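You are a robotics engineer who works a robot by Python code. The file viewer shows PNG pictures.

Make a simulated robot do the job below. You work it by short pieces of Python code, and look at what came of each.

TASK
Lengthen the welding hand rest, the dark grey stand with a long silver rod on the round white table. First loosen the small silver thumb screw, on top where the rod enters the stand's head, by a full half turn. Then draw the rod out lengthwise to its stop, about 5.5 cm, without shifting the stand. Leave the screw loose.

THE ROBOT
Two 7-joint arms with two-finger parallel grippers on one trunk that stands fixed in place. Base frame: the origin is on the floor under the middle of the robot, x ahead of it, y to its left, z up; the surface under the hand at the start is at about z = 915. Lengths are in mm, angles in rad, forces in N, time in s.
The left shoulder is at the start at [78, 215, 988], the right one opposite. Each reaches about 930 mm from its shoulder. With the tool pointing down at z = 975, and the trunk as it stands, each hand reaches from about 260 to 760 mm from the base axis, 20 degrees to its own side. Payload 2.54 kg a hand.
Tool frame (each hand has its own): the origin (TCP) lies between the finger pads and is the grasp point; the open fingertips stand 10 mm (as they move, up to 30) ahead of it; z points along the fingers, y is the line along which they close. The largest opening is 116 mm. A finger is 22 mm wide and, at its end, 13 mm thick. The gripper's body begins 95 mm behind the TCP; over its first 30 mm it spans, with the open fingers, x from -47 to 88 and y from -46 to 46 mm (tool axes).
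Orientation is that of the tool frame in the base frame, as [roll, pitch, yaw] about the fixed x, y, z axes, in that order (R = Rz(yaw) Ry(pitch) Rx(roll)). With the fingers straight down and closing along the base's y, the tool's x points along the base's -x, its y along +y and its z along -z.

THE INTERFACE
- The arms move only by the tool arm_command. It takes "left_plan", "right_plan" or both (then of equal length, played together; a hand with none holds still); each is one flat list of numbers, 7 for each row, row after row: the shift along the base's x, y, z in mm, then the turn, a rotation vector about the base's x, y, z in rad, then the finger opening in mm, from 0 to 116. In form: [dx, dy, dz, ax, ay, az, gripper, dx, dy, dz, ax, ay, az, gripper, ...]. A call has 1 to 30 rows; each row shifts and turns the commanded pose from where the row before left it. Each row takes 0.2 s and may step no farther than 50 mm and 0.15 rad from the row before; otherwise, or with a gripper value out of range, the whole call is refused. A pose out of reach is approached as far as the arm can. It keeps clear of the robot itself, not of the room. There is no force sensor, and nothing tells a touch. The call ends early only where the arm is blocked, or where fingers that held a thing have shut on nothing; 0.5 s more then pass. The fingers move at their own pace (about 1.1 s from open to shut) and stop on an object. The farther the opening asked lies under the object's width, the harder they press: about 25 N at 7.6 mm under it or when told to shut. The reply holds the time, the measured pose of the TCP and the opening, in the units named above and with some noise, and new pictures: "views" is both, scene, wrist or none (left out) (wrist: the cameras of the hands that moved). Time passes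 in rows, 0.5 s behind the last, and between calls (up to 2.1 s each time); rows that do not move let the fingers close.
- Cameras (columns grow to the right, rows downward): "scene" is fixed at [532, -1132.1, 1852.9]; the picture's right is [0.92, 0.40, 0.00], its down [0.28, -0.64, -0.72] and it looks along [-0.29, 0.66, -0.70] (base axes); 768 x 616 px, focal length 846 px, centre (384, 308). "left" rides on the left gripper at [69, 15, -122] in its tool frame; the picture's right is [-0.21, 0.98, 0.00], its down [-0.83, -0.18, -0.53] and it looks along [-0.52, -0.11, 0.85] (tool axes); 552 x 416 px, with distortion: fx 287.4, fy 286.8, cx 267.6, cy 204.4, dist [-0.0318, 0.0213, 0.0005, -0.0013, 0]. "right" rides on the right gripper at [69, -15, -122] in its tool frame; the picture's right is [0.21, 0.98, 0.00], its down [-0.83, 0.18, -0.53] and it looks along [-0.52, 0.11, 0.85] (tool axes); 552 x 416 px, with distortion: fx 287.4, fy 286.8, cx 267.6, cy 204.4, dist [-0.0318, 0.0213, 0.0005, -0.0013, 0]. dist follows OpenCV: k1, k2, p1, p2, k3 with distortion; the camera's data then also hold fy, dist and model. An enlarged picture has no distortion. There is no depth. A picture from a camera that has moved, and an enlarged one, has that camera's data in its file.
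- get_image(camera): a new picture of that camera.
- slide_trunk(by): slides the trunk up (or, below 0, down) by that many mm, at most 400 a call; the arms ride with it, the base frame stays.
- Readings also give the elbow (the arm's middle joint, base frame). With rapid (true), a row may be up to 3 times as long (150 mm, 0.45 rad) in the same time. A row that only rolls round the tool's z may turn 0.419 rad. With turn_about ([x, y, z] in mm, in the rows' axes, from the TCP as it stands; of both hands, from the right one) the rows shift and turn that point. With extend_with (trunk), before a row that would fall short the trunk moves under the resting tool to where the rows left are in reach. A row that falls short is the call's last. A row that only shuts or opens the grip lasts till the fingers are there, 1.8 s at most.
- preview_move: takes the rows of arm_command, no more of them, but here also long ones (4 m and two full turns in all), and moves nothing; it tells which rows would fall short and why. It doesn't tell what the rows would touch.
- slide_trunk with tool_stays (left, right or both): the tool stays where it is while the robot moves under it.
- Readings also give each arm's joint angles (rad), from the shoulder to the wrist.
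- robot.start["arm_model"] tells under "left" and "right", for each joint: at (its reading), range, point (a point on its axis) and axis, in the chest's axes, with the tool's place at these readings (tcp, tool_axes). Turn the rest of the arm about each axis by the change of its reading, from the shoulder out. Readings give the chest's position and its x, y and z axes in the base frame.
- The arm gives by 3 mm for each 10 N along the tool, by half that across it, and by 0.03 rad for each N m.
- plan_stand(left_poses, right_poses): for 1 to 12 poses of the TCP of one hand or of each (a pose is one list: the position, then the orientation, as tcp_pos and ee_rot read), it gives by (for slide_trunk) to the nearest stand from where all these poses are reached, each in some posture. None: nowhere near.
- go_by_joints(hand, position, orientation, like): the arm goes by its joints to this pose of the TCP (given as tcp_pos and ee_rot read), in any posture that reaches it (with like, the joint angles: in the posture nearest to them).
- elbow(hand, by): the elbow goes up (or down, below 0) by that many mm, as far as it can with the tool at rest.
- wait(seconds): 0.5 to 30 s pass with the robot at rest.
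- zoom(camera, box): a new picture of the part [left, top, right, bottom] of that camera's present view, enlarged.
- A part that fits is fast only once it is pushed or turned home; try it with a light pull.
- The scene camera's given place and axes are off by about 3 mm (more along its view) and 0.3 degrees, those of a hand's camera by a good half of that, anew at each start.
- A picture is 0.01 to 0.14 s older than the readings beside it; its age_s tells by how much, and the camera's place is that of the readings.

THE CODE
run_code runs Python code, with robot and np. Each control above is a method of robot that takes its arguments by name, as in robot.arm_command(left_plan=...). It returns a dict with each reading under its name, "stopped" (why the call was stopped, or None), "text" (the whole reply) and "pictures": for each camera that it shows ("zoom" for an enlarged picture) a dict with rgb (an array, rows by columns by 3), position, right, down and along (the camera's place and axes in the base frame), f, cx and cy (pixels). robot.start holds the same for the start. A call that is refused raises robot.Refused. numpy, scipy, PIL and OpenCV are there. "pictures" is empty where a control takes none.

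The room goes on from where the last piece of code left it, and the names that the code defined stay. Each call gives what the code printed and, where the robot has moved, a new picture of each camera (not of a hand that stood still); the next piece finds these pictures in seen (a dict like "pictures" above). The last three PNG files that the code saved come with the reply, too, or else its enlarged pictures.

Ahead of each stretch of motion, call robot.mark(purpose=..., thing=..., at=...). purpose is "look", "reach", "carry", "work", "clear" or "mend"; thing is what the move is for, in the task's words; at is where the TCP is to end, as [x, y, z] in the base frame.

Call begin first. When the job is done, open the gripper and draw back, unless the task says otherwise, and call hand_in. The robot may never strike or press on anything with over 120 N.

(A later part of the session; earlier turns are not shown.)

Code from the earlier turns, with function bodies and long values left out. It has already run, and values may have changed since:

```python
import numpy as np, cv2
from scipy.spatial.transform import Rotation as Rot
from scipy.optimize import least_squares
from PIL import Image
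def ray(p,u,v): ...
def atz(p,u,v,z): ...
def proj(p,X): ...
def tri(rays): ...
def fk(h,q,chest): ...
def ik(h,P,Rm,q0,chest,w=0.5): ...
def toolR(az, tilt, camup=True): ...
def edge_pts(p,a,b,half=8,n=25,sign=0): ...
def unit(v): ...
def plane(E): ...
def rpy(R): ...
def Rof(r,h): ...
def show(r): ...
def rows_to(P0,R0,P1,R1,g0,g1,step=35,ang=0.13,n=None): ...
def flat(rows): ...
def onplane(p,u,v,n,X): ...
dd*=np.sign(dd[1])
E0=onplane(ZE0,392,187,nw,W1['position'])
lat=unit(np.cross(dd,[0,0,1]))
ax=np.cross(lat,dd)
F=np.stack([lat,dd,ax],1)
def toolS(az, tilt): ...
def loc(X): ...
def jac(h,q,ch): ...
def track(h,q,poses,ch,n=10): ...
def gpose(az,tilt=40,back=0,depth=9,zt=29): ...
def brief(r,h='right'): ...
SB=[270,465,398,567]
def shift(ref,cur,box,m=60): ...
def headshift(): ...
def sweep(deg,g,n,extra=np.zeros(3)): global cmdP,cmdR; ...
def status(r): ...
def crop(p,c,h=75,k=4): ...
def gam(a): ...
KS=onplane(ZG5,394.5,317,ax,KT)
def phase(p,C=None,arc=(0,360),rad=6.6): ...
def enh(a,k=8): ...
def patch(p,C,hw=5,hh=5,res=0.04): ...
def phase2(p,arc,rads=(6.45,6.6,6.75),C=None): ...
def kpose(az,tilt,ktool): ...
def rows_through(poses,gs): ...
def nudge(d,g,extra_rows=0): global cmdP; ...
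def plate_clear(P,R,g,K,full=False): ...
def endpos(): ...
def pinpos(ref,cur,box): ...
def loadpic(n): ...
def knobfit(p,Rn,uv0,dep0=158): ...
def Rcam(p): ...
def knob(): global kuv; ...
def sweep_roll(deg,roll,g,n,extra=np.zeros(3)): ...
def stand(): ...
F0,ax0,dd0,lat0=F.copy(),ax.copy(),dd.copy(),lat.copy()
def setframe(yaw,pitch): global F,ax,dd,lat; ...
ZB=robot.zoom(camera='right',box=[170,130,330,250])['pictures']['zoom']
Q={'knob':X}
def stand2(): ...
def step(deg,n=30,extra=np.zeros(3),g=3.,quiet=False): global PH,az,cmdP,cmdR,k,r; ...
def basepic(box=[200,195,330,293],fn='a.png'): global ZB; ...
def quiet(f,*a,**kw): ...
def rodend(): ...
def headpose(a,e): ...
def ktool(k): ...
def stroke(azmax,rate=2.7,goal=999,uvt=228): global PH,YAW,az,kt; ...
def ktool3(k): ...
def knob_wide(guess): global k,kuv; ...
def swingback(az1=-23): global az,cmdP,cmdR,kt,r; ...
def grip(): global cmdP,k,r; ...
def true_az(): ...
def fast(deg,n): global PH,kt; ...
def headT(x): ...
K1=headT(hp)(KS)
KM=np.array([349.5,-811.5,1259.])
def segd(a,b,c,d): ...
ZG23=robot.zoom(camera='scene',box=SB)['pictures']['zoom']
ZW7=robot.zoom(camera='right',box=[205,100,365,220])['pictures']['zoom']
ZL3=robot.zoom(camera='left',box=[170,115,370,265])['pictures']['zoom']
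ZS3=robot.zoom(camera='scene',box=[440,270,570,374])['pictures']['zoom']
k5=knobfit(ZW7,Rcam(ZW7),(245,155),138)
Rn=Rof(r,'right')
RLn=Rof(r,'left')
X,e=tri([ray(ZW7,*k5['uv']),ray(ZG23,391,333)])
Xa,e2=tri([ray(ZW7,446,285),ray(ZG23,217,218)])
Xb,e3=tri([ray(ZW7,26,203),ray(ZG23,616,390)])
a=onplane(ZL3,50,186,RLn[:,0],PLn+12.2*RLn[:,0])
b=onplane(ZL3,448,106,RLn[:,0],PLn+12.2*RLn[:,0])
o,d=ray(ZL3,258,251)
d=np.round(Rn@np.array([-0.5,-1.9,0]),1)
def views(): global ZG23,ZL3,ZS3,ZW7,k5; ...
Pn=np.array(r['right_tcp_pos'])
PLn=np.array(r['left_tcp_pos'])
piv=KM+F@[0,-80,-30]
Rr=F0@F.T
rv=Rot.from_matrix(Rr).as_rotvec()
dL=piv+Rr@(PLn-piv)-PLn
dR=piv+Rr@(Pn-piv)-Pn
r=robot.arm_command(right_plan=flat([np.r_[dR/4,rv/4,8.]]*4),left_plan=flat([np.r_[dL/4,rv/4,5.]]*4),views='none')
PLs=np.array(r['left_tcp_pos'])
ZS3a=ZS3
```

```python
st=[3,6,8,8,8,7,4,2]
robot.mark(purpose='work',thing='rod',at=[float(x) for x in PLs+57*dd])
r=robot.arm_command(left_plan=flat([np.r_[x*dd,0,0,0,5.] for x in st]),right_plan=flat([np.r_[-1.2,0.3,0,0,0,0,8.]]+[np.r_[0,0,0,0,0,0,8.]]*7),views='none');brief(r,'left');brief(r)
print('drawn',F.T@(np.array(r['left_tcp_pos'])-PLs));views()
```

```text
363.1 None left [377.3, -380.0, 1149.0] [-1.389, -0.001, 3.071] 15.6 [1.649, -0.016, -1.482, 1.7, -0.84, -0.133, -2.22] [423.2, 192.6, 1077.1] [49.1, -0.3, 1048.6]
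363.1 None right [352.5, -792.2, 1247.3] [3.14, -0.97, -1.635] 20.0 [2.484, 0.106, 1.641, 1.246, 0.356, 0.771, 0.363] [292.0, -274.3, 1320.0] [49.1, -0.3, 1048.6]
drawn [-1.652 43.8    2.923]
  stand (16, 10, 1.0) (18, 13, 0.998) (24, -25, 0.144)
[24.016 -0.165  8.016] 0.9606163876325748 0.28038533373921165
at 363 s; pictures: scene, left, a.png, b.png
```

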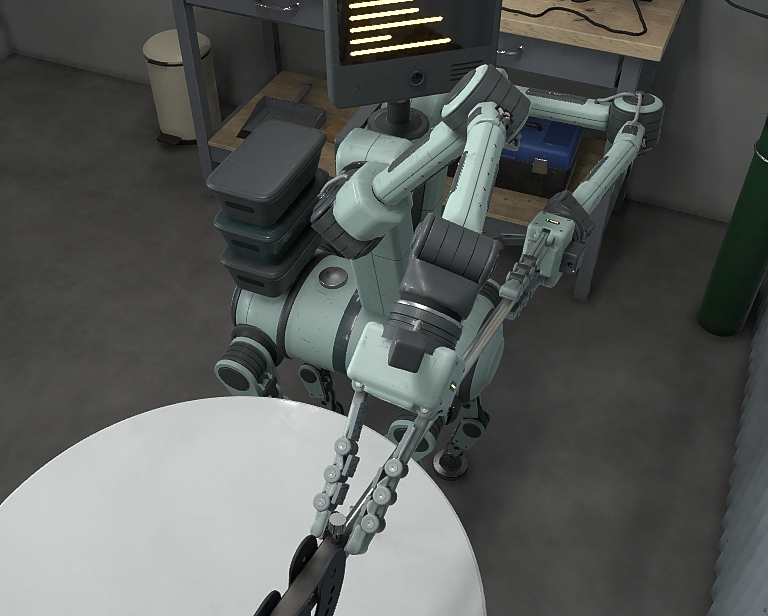

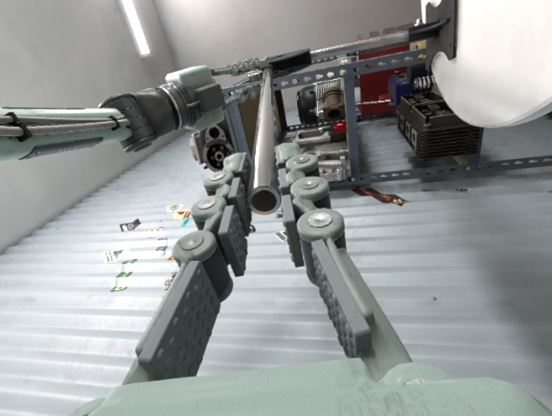

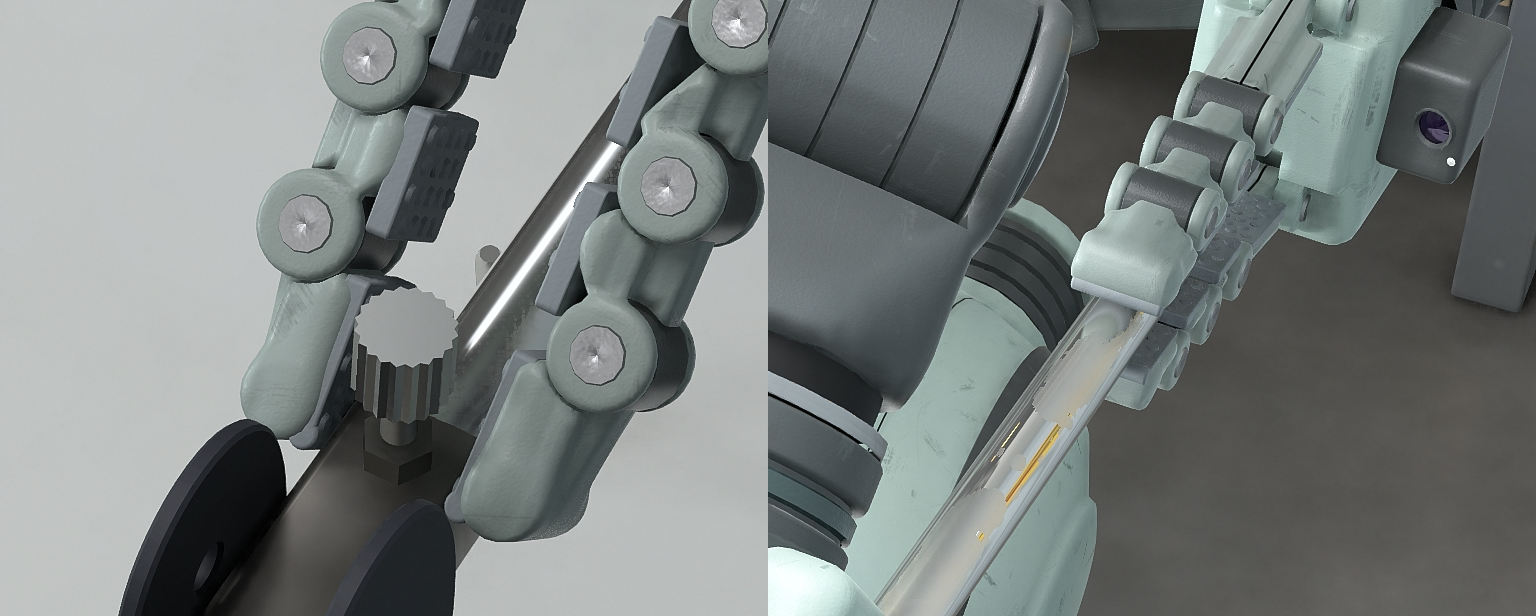

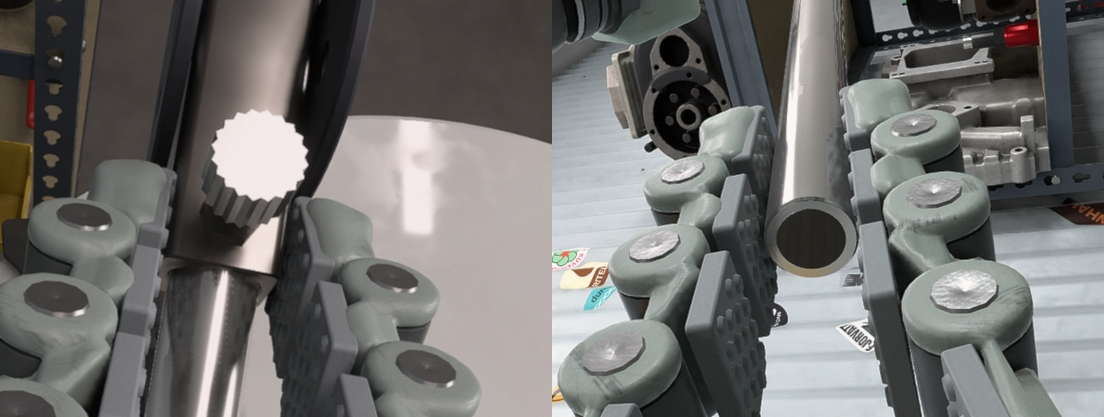

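```python
tipX=PLs+Rof(r,'left')@[0,-18,22]
def drawn():
    c=shift(ZS3a,ZS3,(228,300,350,410),200);u=np.array(c[:2],float)
    f=least_squares(lambda x:proj(ZS3,tipX+x[0]*dd+x[1]*lat)[0]-proj(ZS3,tipX)[0]-u,[40,0]);print('by scene',f.x,c,'by reading',F.T@(np.array(r['left_tcp_pos'])-PLs))
drawn()
r=robot.arm_command(left_plan=flat([np.r_[x*dd,0,0,0,5.] for x in (3,3,3,2,2)]),views='none');brief(r,'left');brief(r)
views();drawn()
```

```text
by scene [47.765  0.763] (75, -97, 0.886) by reading [-1.652 43.8    2.923]
364.3 None left [377.8, -369.8, 1145.4] [-1.387, -0.001, 3.071] 15.6 [1.646, 0.009, -1.487, 1.728, -0.843, -0.141, -2.22] [427.8, 198.8, 1073.3] [48.2, -0.4, 1048.7]
364.3 None right [352.2, -790.9, 1248.4] [-3.141, -0.971, -1.632] 20.0 [2.485, 0.099, 1.641, 1.255, 0.356, 0.764, 0.361] [290.5, -269.8, 1322.6] [48.2, -0.4, 1048.7]
  stand (18, 4, 1.0) (21, 6, 0.998) (32, -46, 0.138)
[24.029 -0.171  7.964] 0.9576170209334689 0.524171524659715
by scene [54.43   0.112] (82, -111, 0.852) by reading [-1.843 54.499  1.266]
at 364 s; pictures: scene, left, a.png, b.png
```

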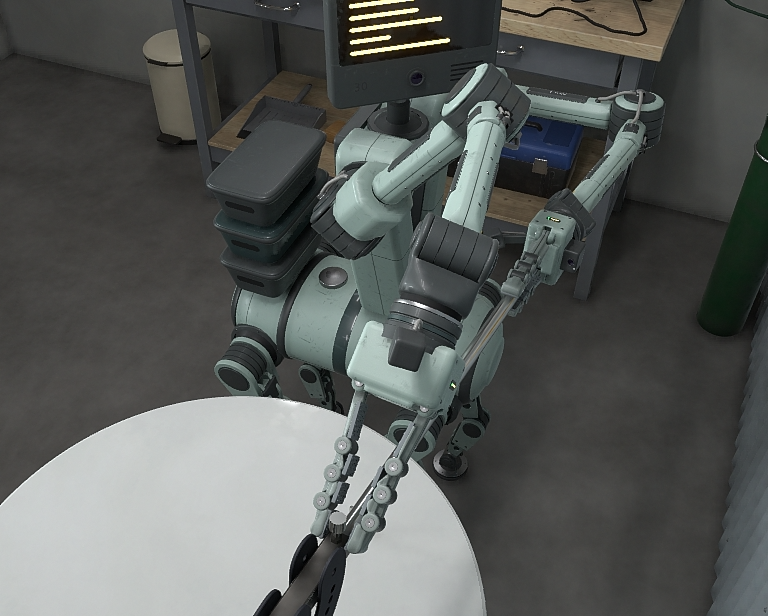

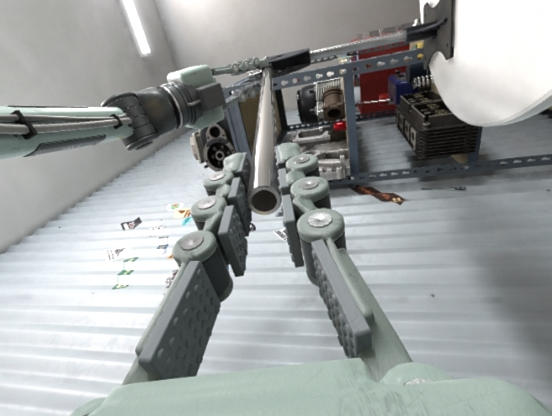

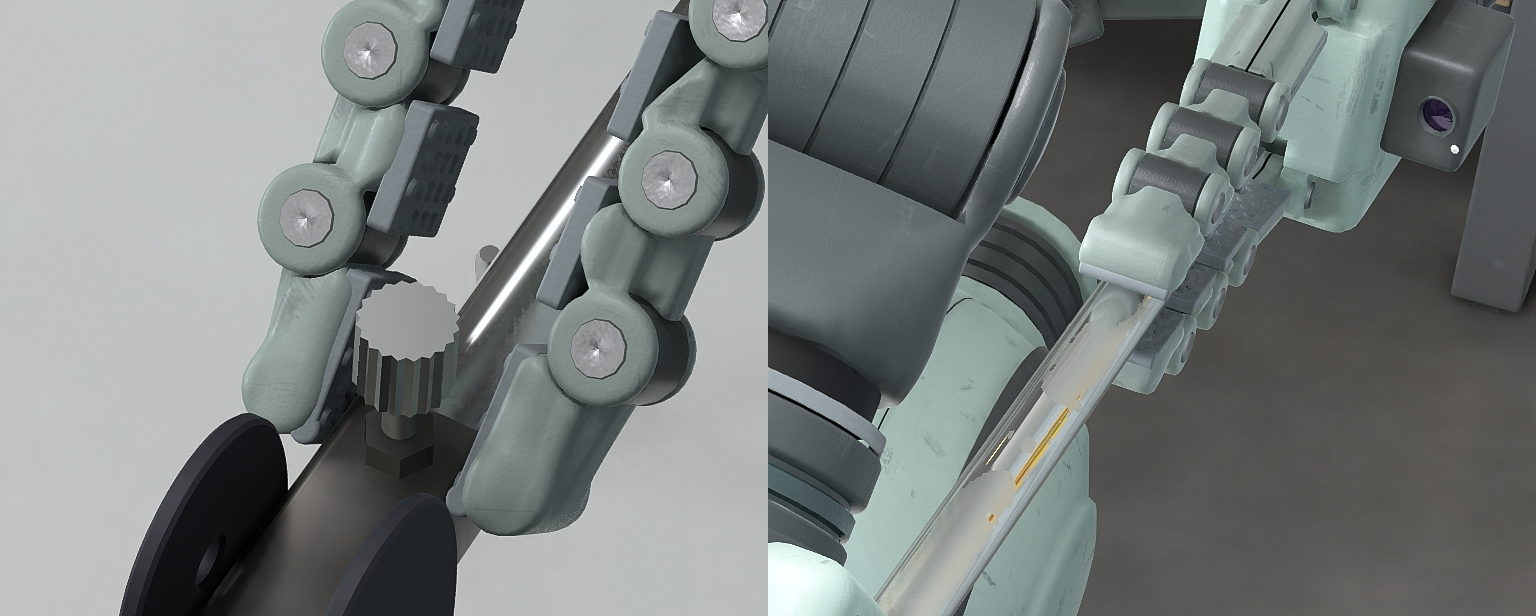

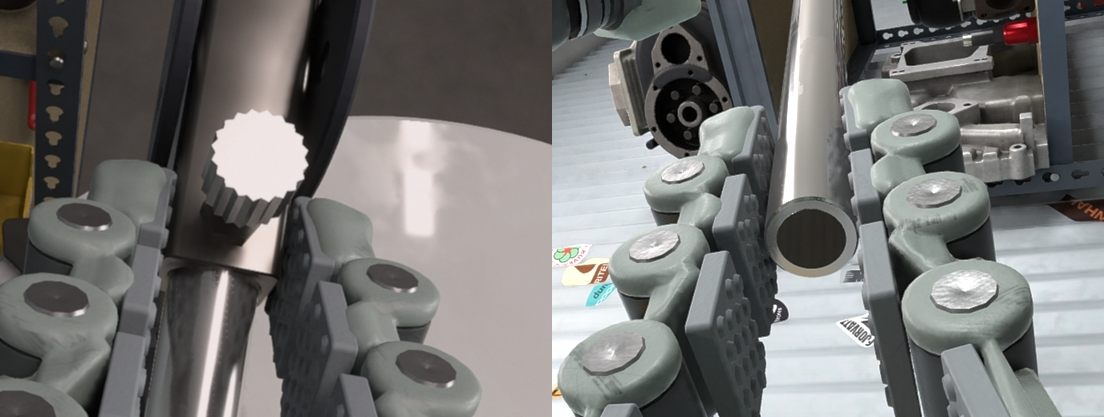

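```python
ZS3b=ZS3;ZG23b=ZG23
r=robot.arm_command(left_plan=flat([np.r_[x*dd,0,0,0,5.] for x in (1.5,1.5)]),views='none');brief(r,'left');brief(r)
views();drawn()
print('left tip px',shift(ZS3b,ZS3,(310,190,435,300)),'per mm',proj(ZS3,tipX+55*dd)[0]-proj(ZS3,tipX+54*dd)[0],'head px',shift(ZG23b,ZG23,(345,275,465,480)),'per mm',proj(ZG23,KS+dd)[0]-proj(ZG23,KS)[0])
```

```text
364.7 None left [377.8, -369.0, 1144.4] [-1.387, -0.001, 3.071] 15.6 [1.644, 0.01, -1.487, 1.731, -0.845, -0.14, -2.22] [426.6, 199.1, 1077.1] [48.2, -0.4, 1048.7]
364.7 None right [352.0, -789.7, 1248.6] [-3.141, -0.968, -1.632] 20.0 [2.485, 0.099, 1.642, 1.257, 0.356, 0.768, 0.36] [290.6, -267.7, 1323.7] [48.2, -0.4, 1048.7]
  stand (20, -2, 0.999) (23, -1, 0.998) (35, -47, 0.145)
[23.951 -0.156  7.792] 0.9551515906251222 0.3776737134268943
by scene [54.43   0.112] (82, -111, 0.851) by reading [-1.897 55.468  0.431]
left tip px (0, 0, 0.999) per mm [ 1.437 -1.959] head px (2, -6, 0.998) per mm [ 3.739 -5.023]
at 365 s; pictures: scene, a.png, b.png
```

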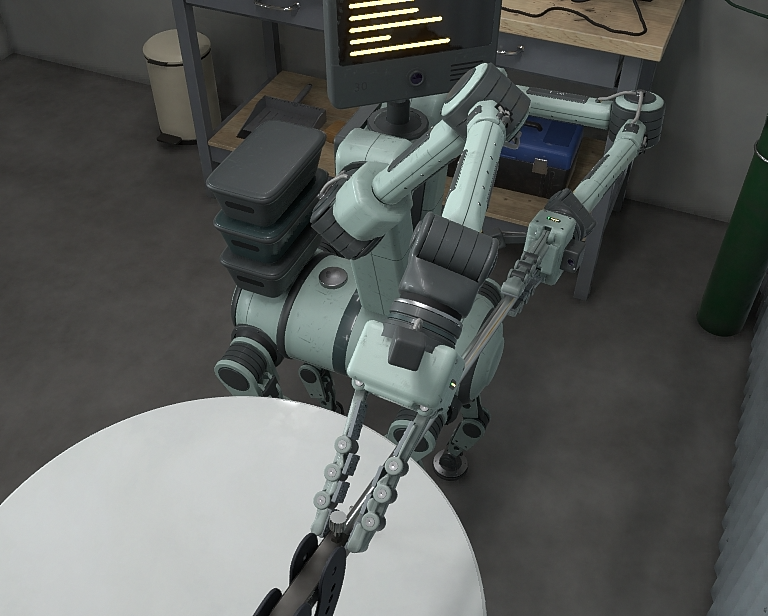

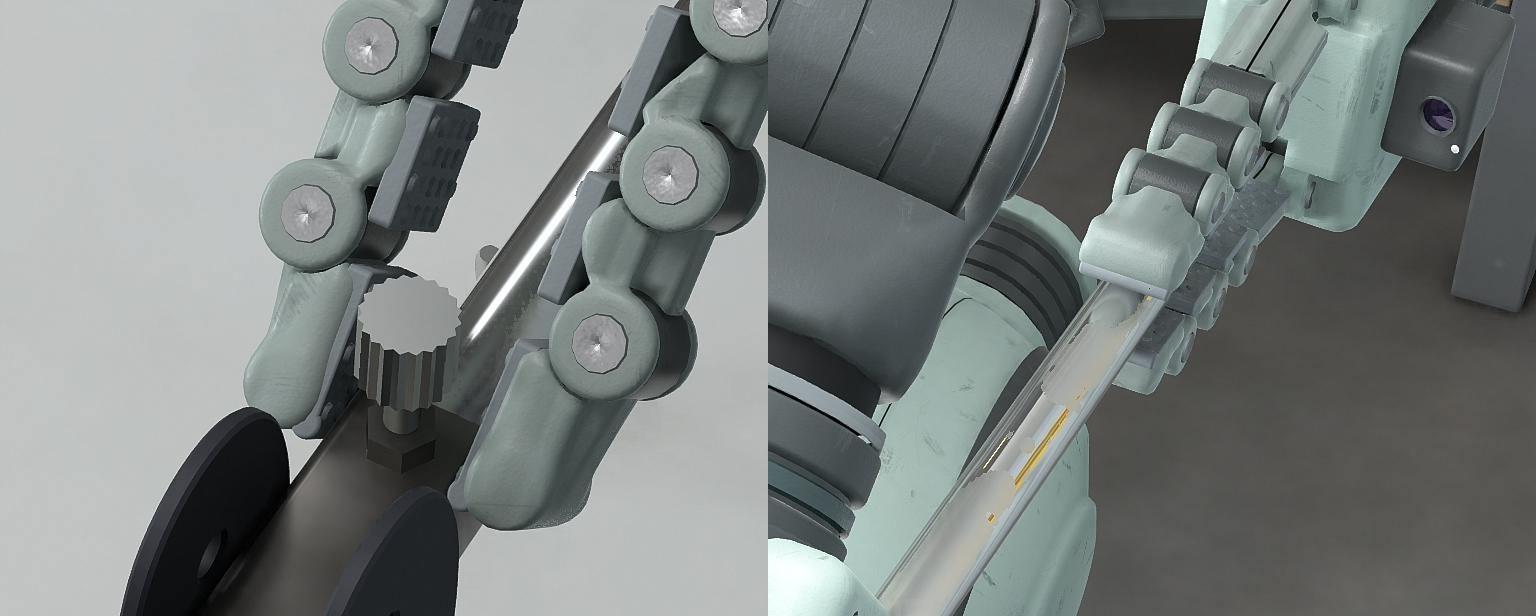

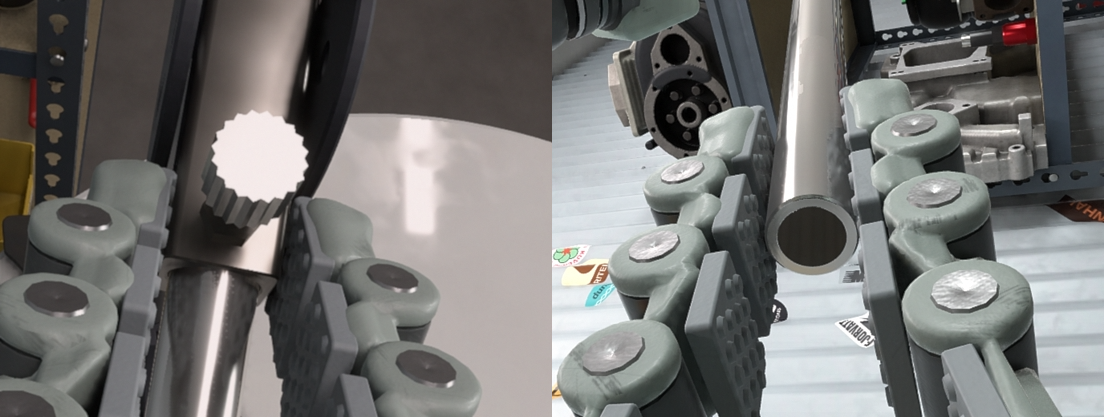

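```python
robot.mark(purpose='clear',thing='rod',at=[float(x) for x in r['left_tcp_pos']])
r=robot.arm_command(left_plan=flat([np.r_[-3*dd,0,0,0,5.],np.r_[0,0,0,0,0,0,36.],np.r_[0,0,0,0,0,0,36.]]),right_plan=flat([np.r_[0,0,0,0,0,0,8.],np.r_[0,0,0,0,0,0,8.],np.r_[0,0,0,0,0,0,40.]]),views='none');brief(r,'left');brief(r)
views()
```

```text
366.5 None left [379.6, -367.3, 1144.7] [-1.382, 0.002, 3.07] 36.0 [1.628, 0.016, -1.477, 1.735, -0.859, -0.133, -2.224] [427.2, 203.3, 1067.2] [48.2, 0.1, 1048.7]
366.5 None right [350.7, -793.0, 1246.7] [-3.141, -0.966, -1.632] 39.4 [2.487, 0.108, 1.641, 1.251, 0.356, 0.766, 0.358] [292.2, -272.0, 1324.5] [48.2, 0.1, 1048.7]
  stand (16, 7, 1.0) (18, 11, 0.997) (-314, -140, 0.18)
[23.651 -1.903  7.164] 0.9591012351537729 0.5199186949608432
at 366 s; pictures: scene, right, left, a.png, b.png
```

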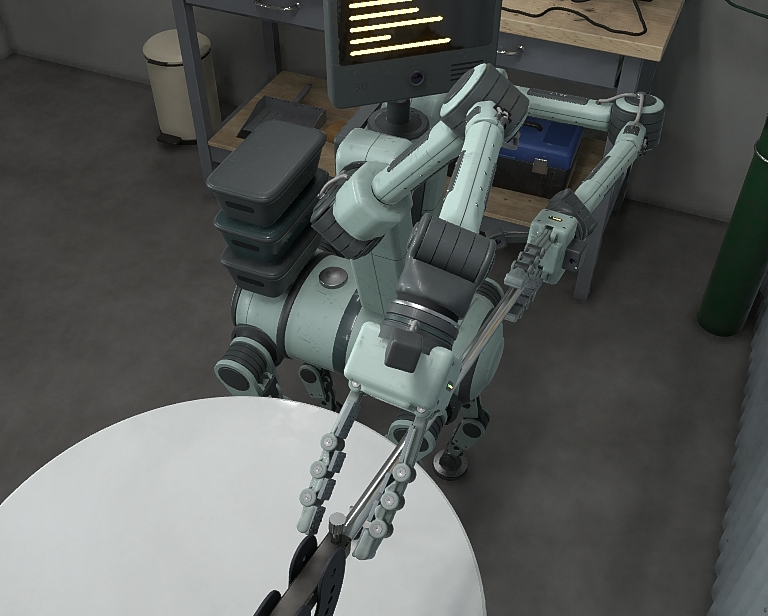

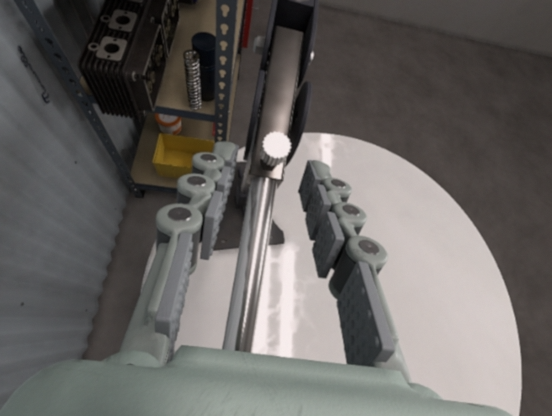

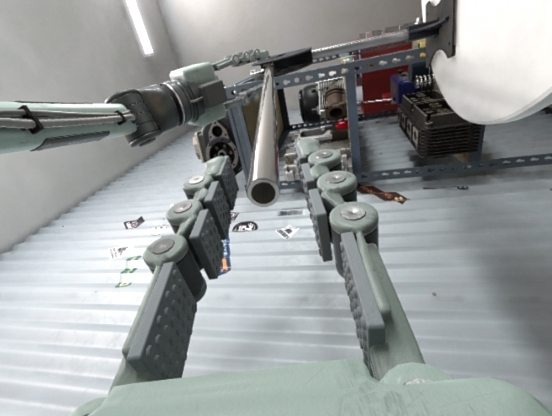

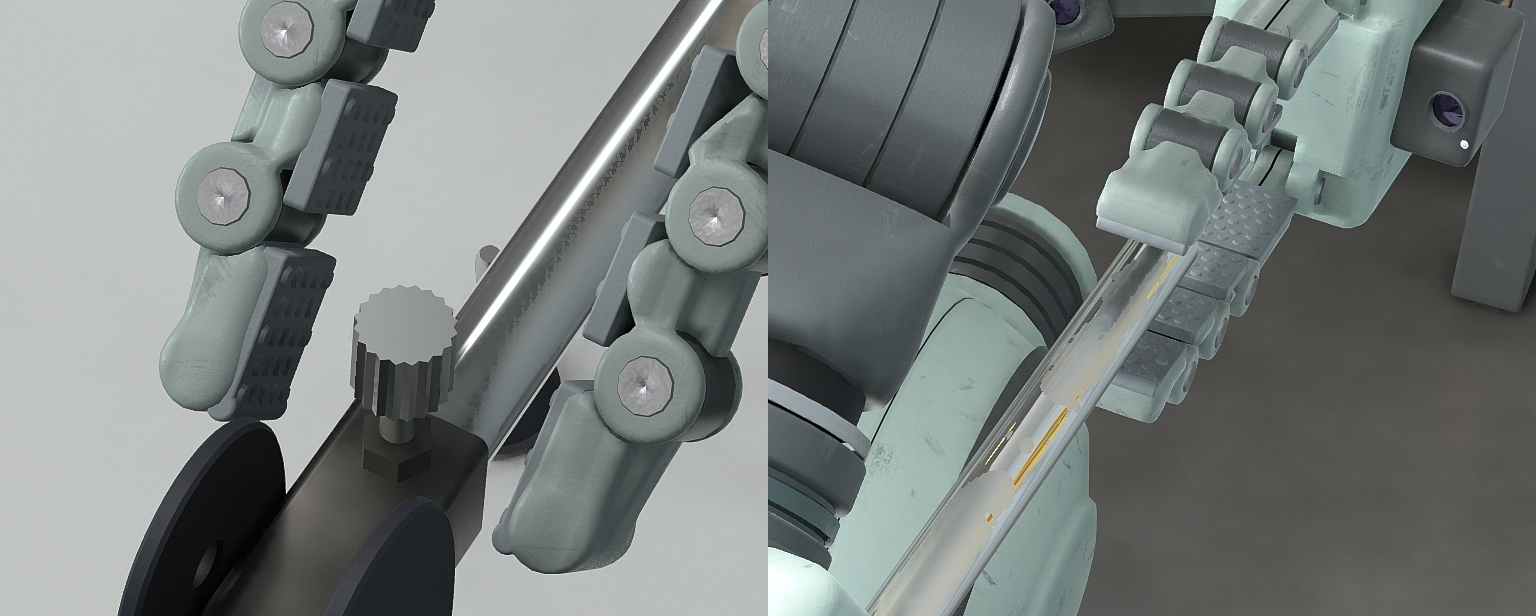

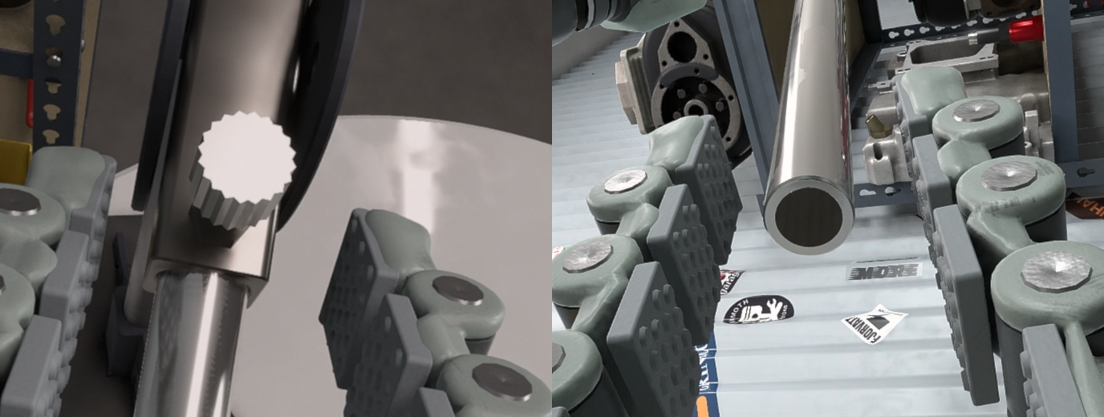

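```python
Rn=Rof(r,'right');PLn=np.array(r['left_tcp_pos'])
up=unit(-Rn[:,2]+0.5*ax)
rowsR=[np.r_[x*up+np.array([-y,0,0]),0,0,0,g] for x,y,g in zip((10,20,25,25,22,15,8),(0,0,0,8,14,16,12),(60,60,116,116,116,116,116))]
rowsL=[np.r_[x*dd,0,0,0,g] for x,g in zip((12,25,32,32,30,22,12),(60,60,116,116,116,116,116))]
print(robot.preview_move(left_plan=flat(rowsL),right_plan=flat(rowsR))['text'])
robot.mark(purpose='clear',thing='rod and stand',at=[float(x) for x in PLn+165*dd])
r=robot.arm_command(left_plan=flat(rowsL),right_plan=flat(rowsR),views='none');brief(r,'left');brief(r)
stand()
ZGf=robot.zoom(camera='scene',box=SB)['pictures']['zoom']
ZEf=robot.zoom(camera='scene',box=[460,250,570,340])['pictures']['zoom']
basepic([150,30,370,195],'b.png')
Image.fromarray(np.hstack([ZGf['rgb'],ZEf['rgb']])).save('a.png')
```

```text
every row is in reach
368.4 None left [390.0, -206.3, 1115.5] [-1.384, 0.0, 3.071] 115.7 [1.374, 0.466, -1.297, 2.089, -0.942, 0.075, -2.253] [392.1, 354.8, 987.5] [47.0, 0.4, 1048.2]
368.4 None right [307.2, -710.2, 1341.2] [3.141, -0.971, -1.632] 116.0 [2.63, -0.082, 1.573, 1.29, 0.288, 0.944, 0.29] [252.3, -207.5, 1354.5] [47.0, 0.4, 1048.2]
  stand (16, 7, 1.0) (18, 11, 0.997) (84, -140, 0.068)
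at 368 s; pictures: scene, right, left, b.png, a.png
```

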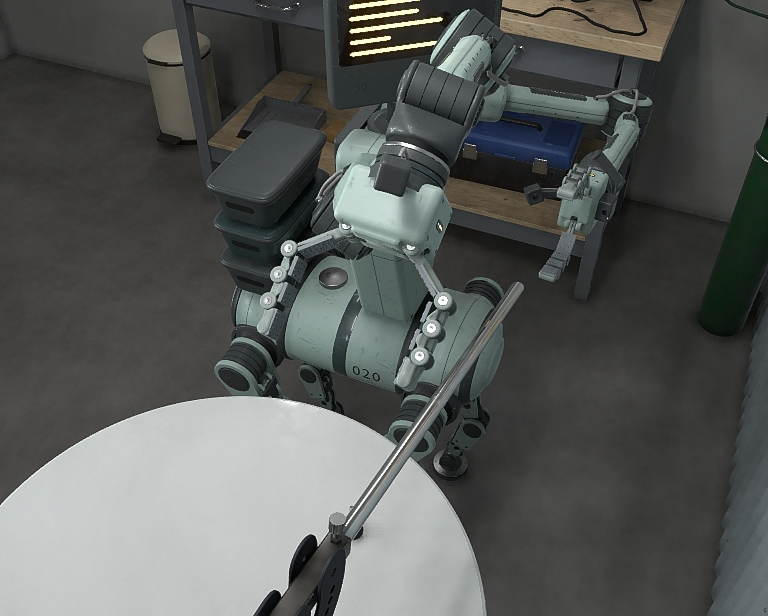

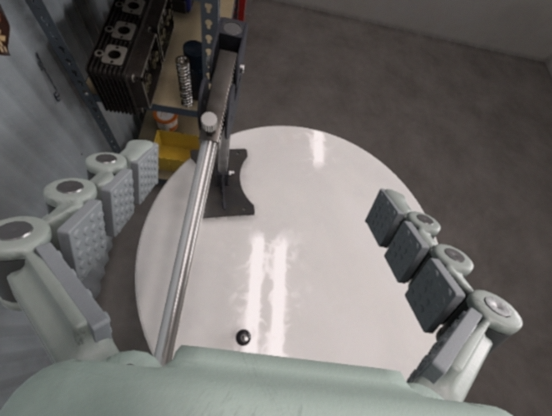

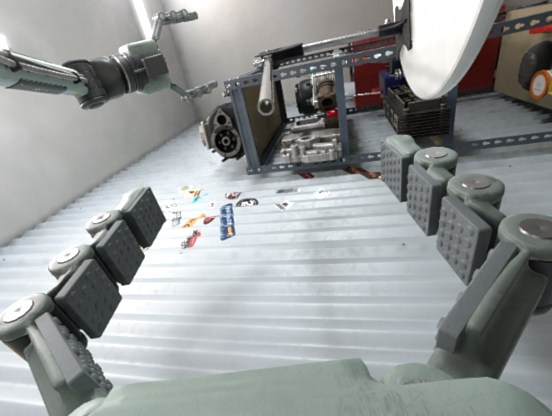

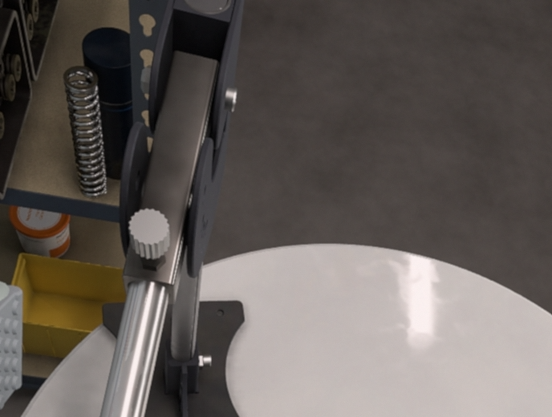

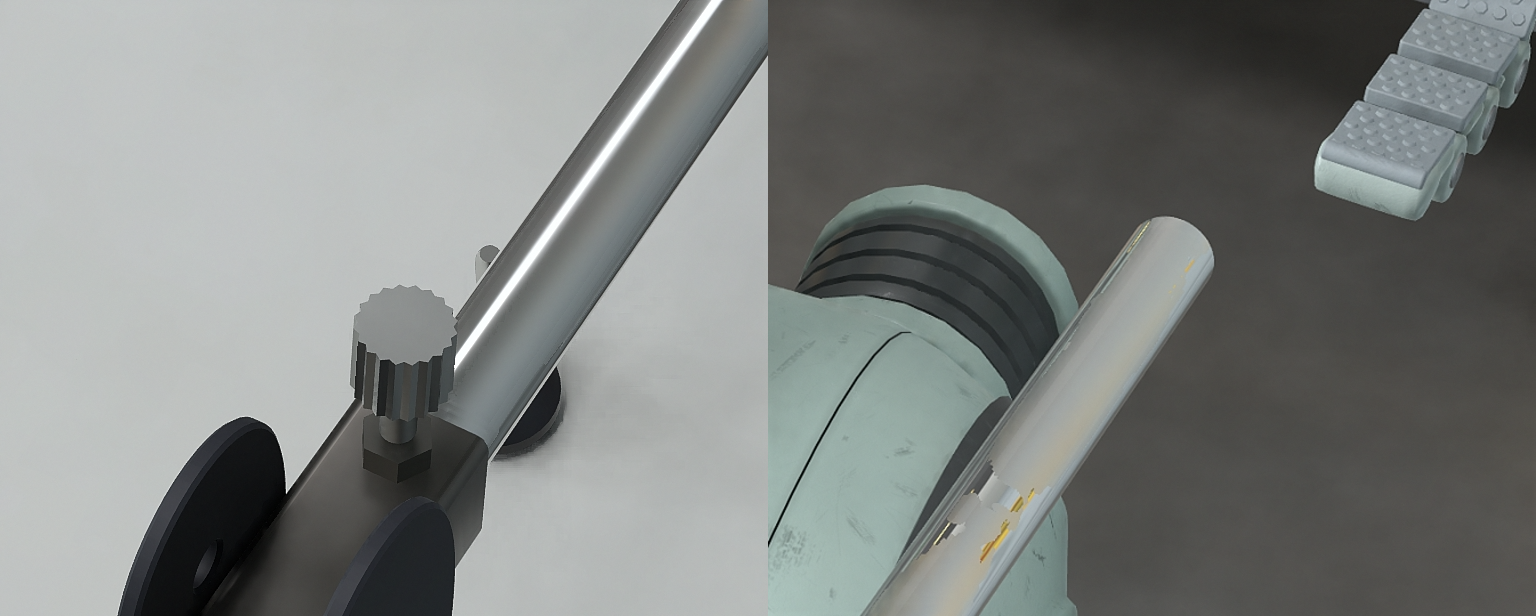

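```python
ZLf=robot.zoom(camera='left',box=[220,45,320,120])['pictures']['zoom']
ZWf=robot.zoom(camera='right',box=[165,88,257,158])['pictures']['zoom']
Kf=atz(ZGf,405,324,KS[2]+1)
u=proj(ZWf,tri([ray(ZB,149,226),ray(ZGf,405,324)])[0])[0]
best=max([knobfit(ZWf,Rcam(ZWf),(u[0]+du,u[1]),dp) for du in (-8,0,8) for dp in (244,254)],key=lambda k:k['score']);print('phase',best['ph'],best['score'])
Ef_,e=tri([ray(seen['left'],265.5,105.5),ray(ZEf,411,249)]);print('end',Ef_,e)
print('length change by two cameras',np.linalg.norm(Ef_-Kf)-np.linalg.norm(Q['end']-K1))
sh=Kf-KS
f=least_squares(lambda x:proj(ZEf,E0+sh+x[0]*dd+x[1]*lat)[0]-[411,249],[50,0]);print('by scene',f.x,'knob shift',sh)
basepic([170,140,300,238],'a.png')
Image.fromarray(ZLf['rgb']).save('b.png')
```

```text
phase 0.6365623394181023 0.9284824011329266
end [ 376.288 -363.414 1144.428] [np.float64(3.5386698707622357), np.float64(3.5386698707623023)]
length change by two cameras 57.454061964688265
by scene [52.497 -4.111] knob shift [ 2.034 -0.944  1.   ]
at 368 s; pictures: a.png, b.png
```

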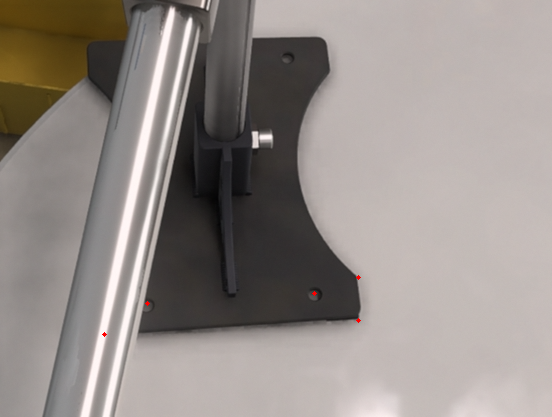

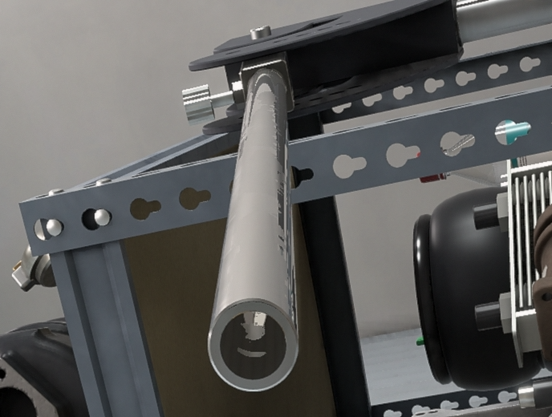

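Request:
hand_in()

```text
Handed in.
```

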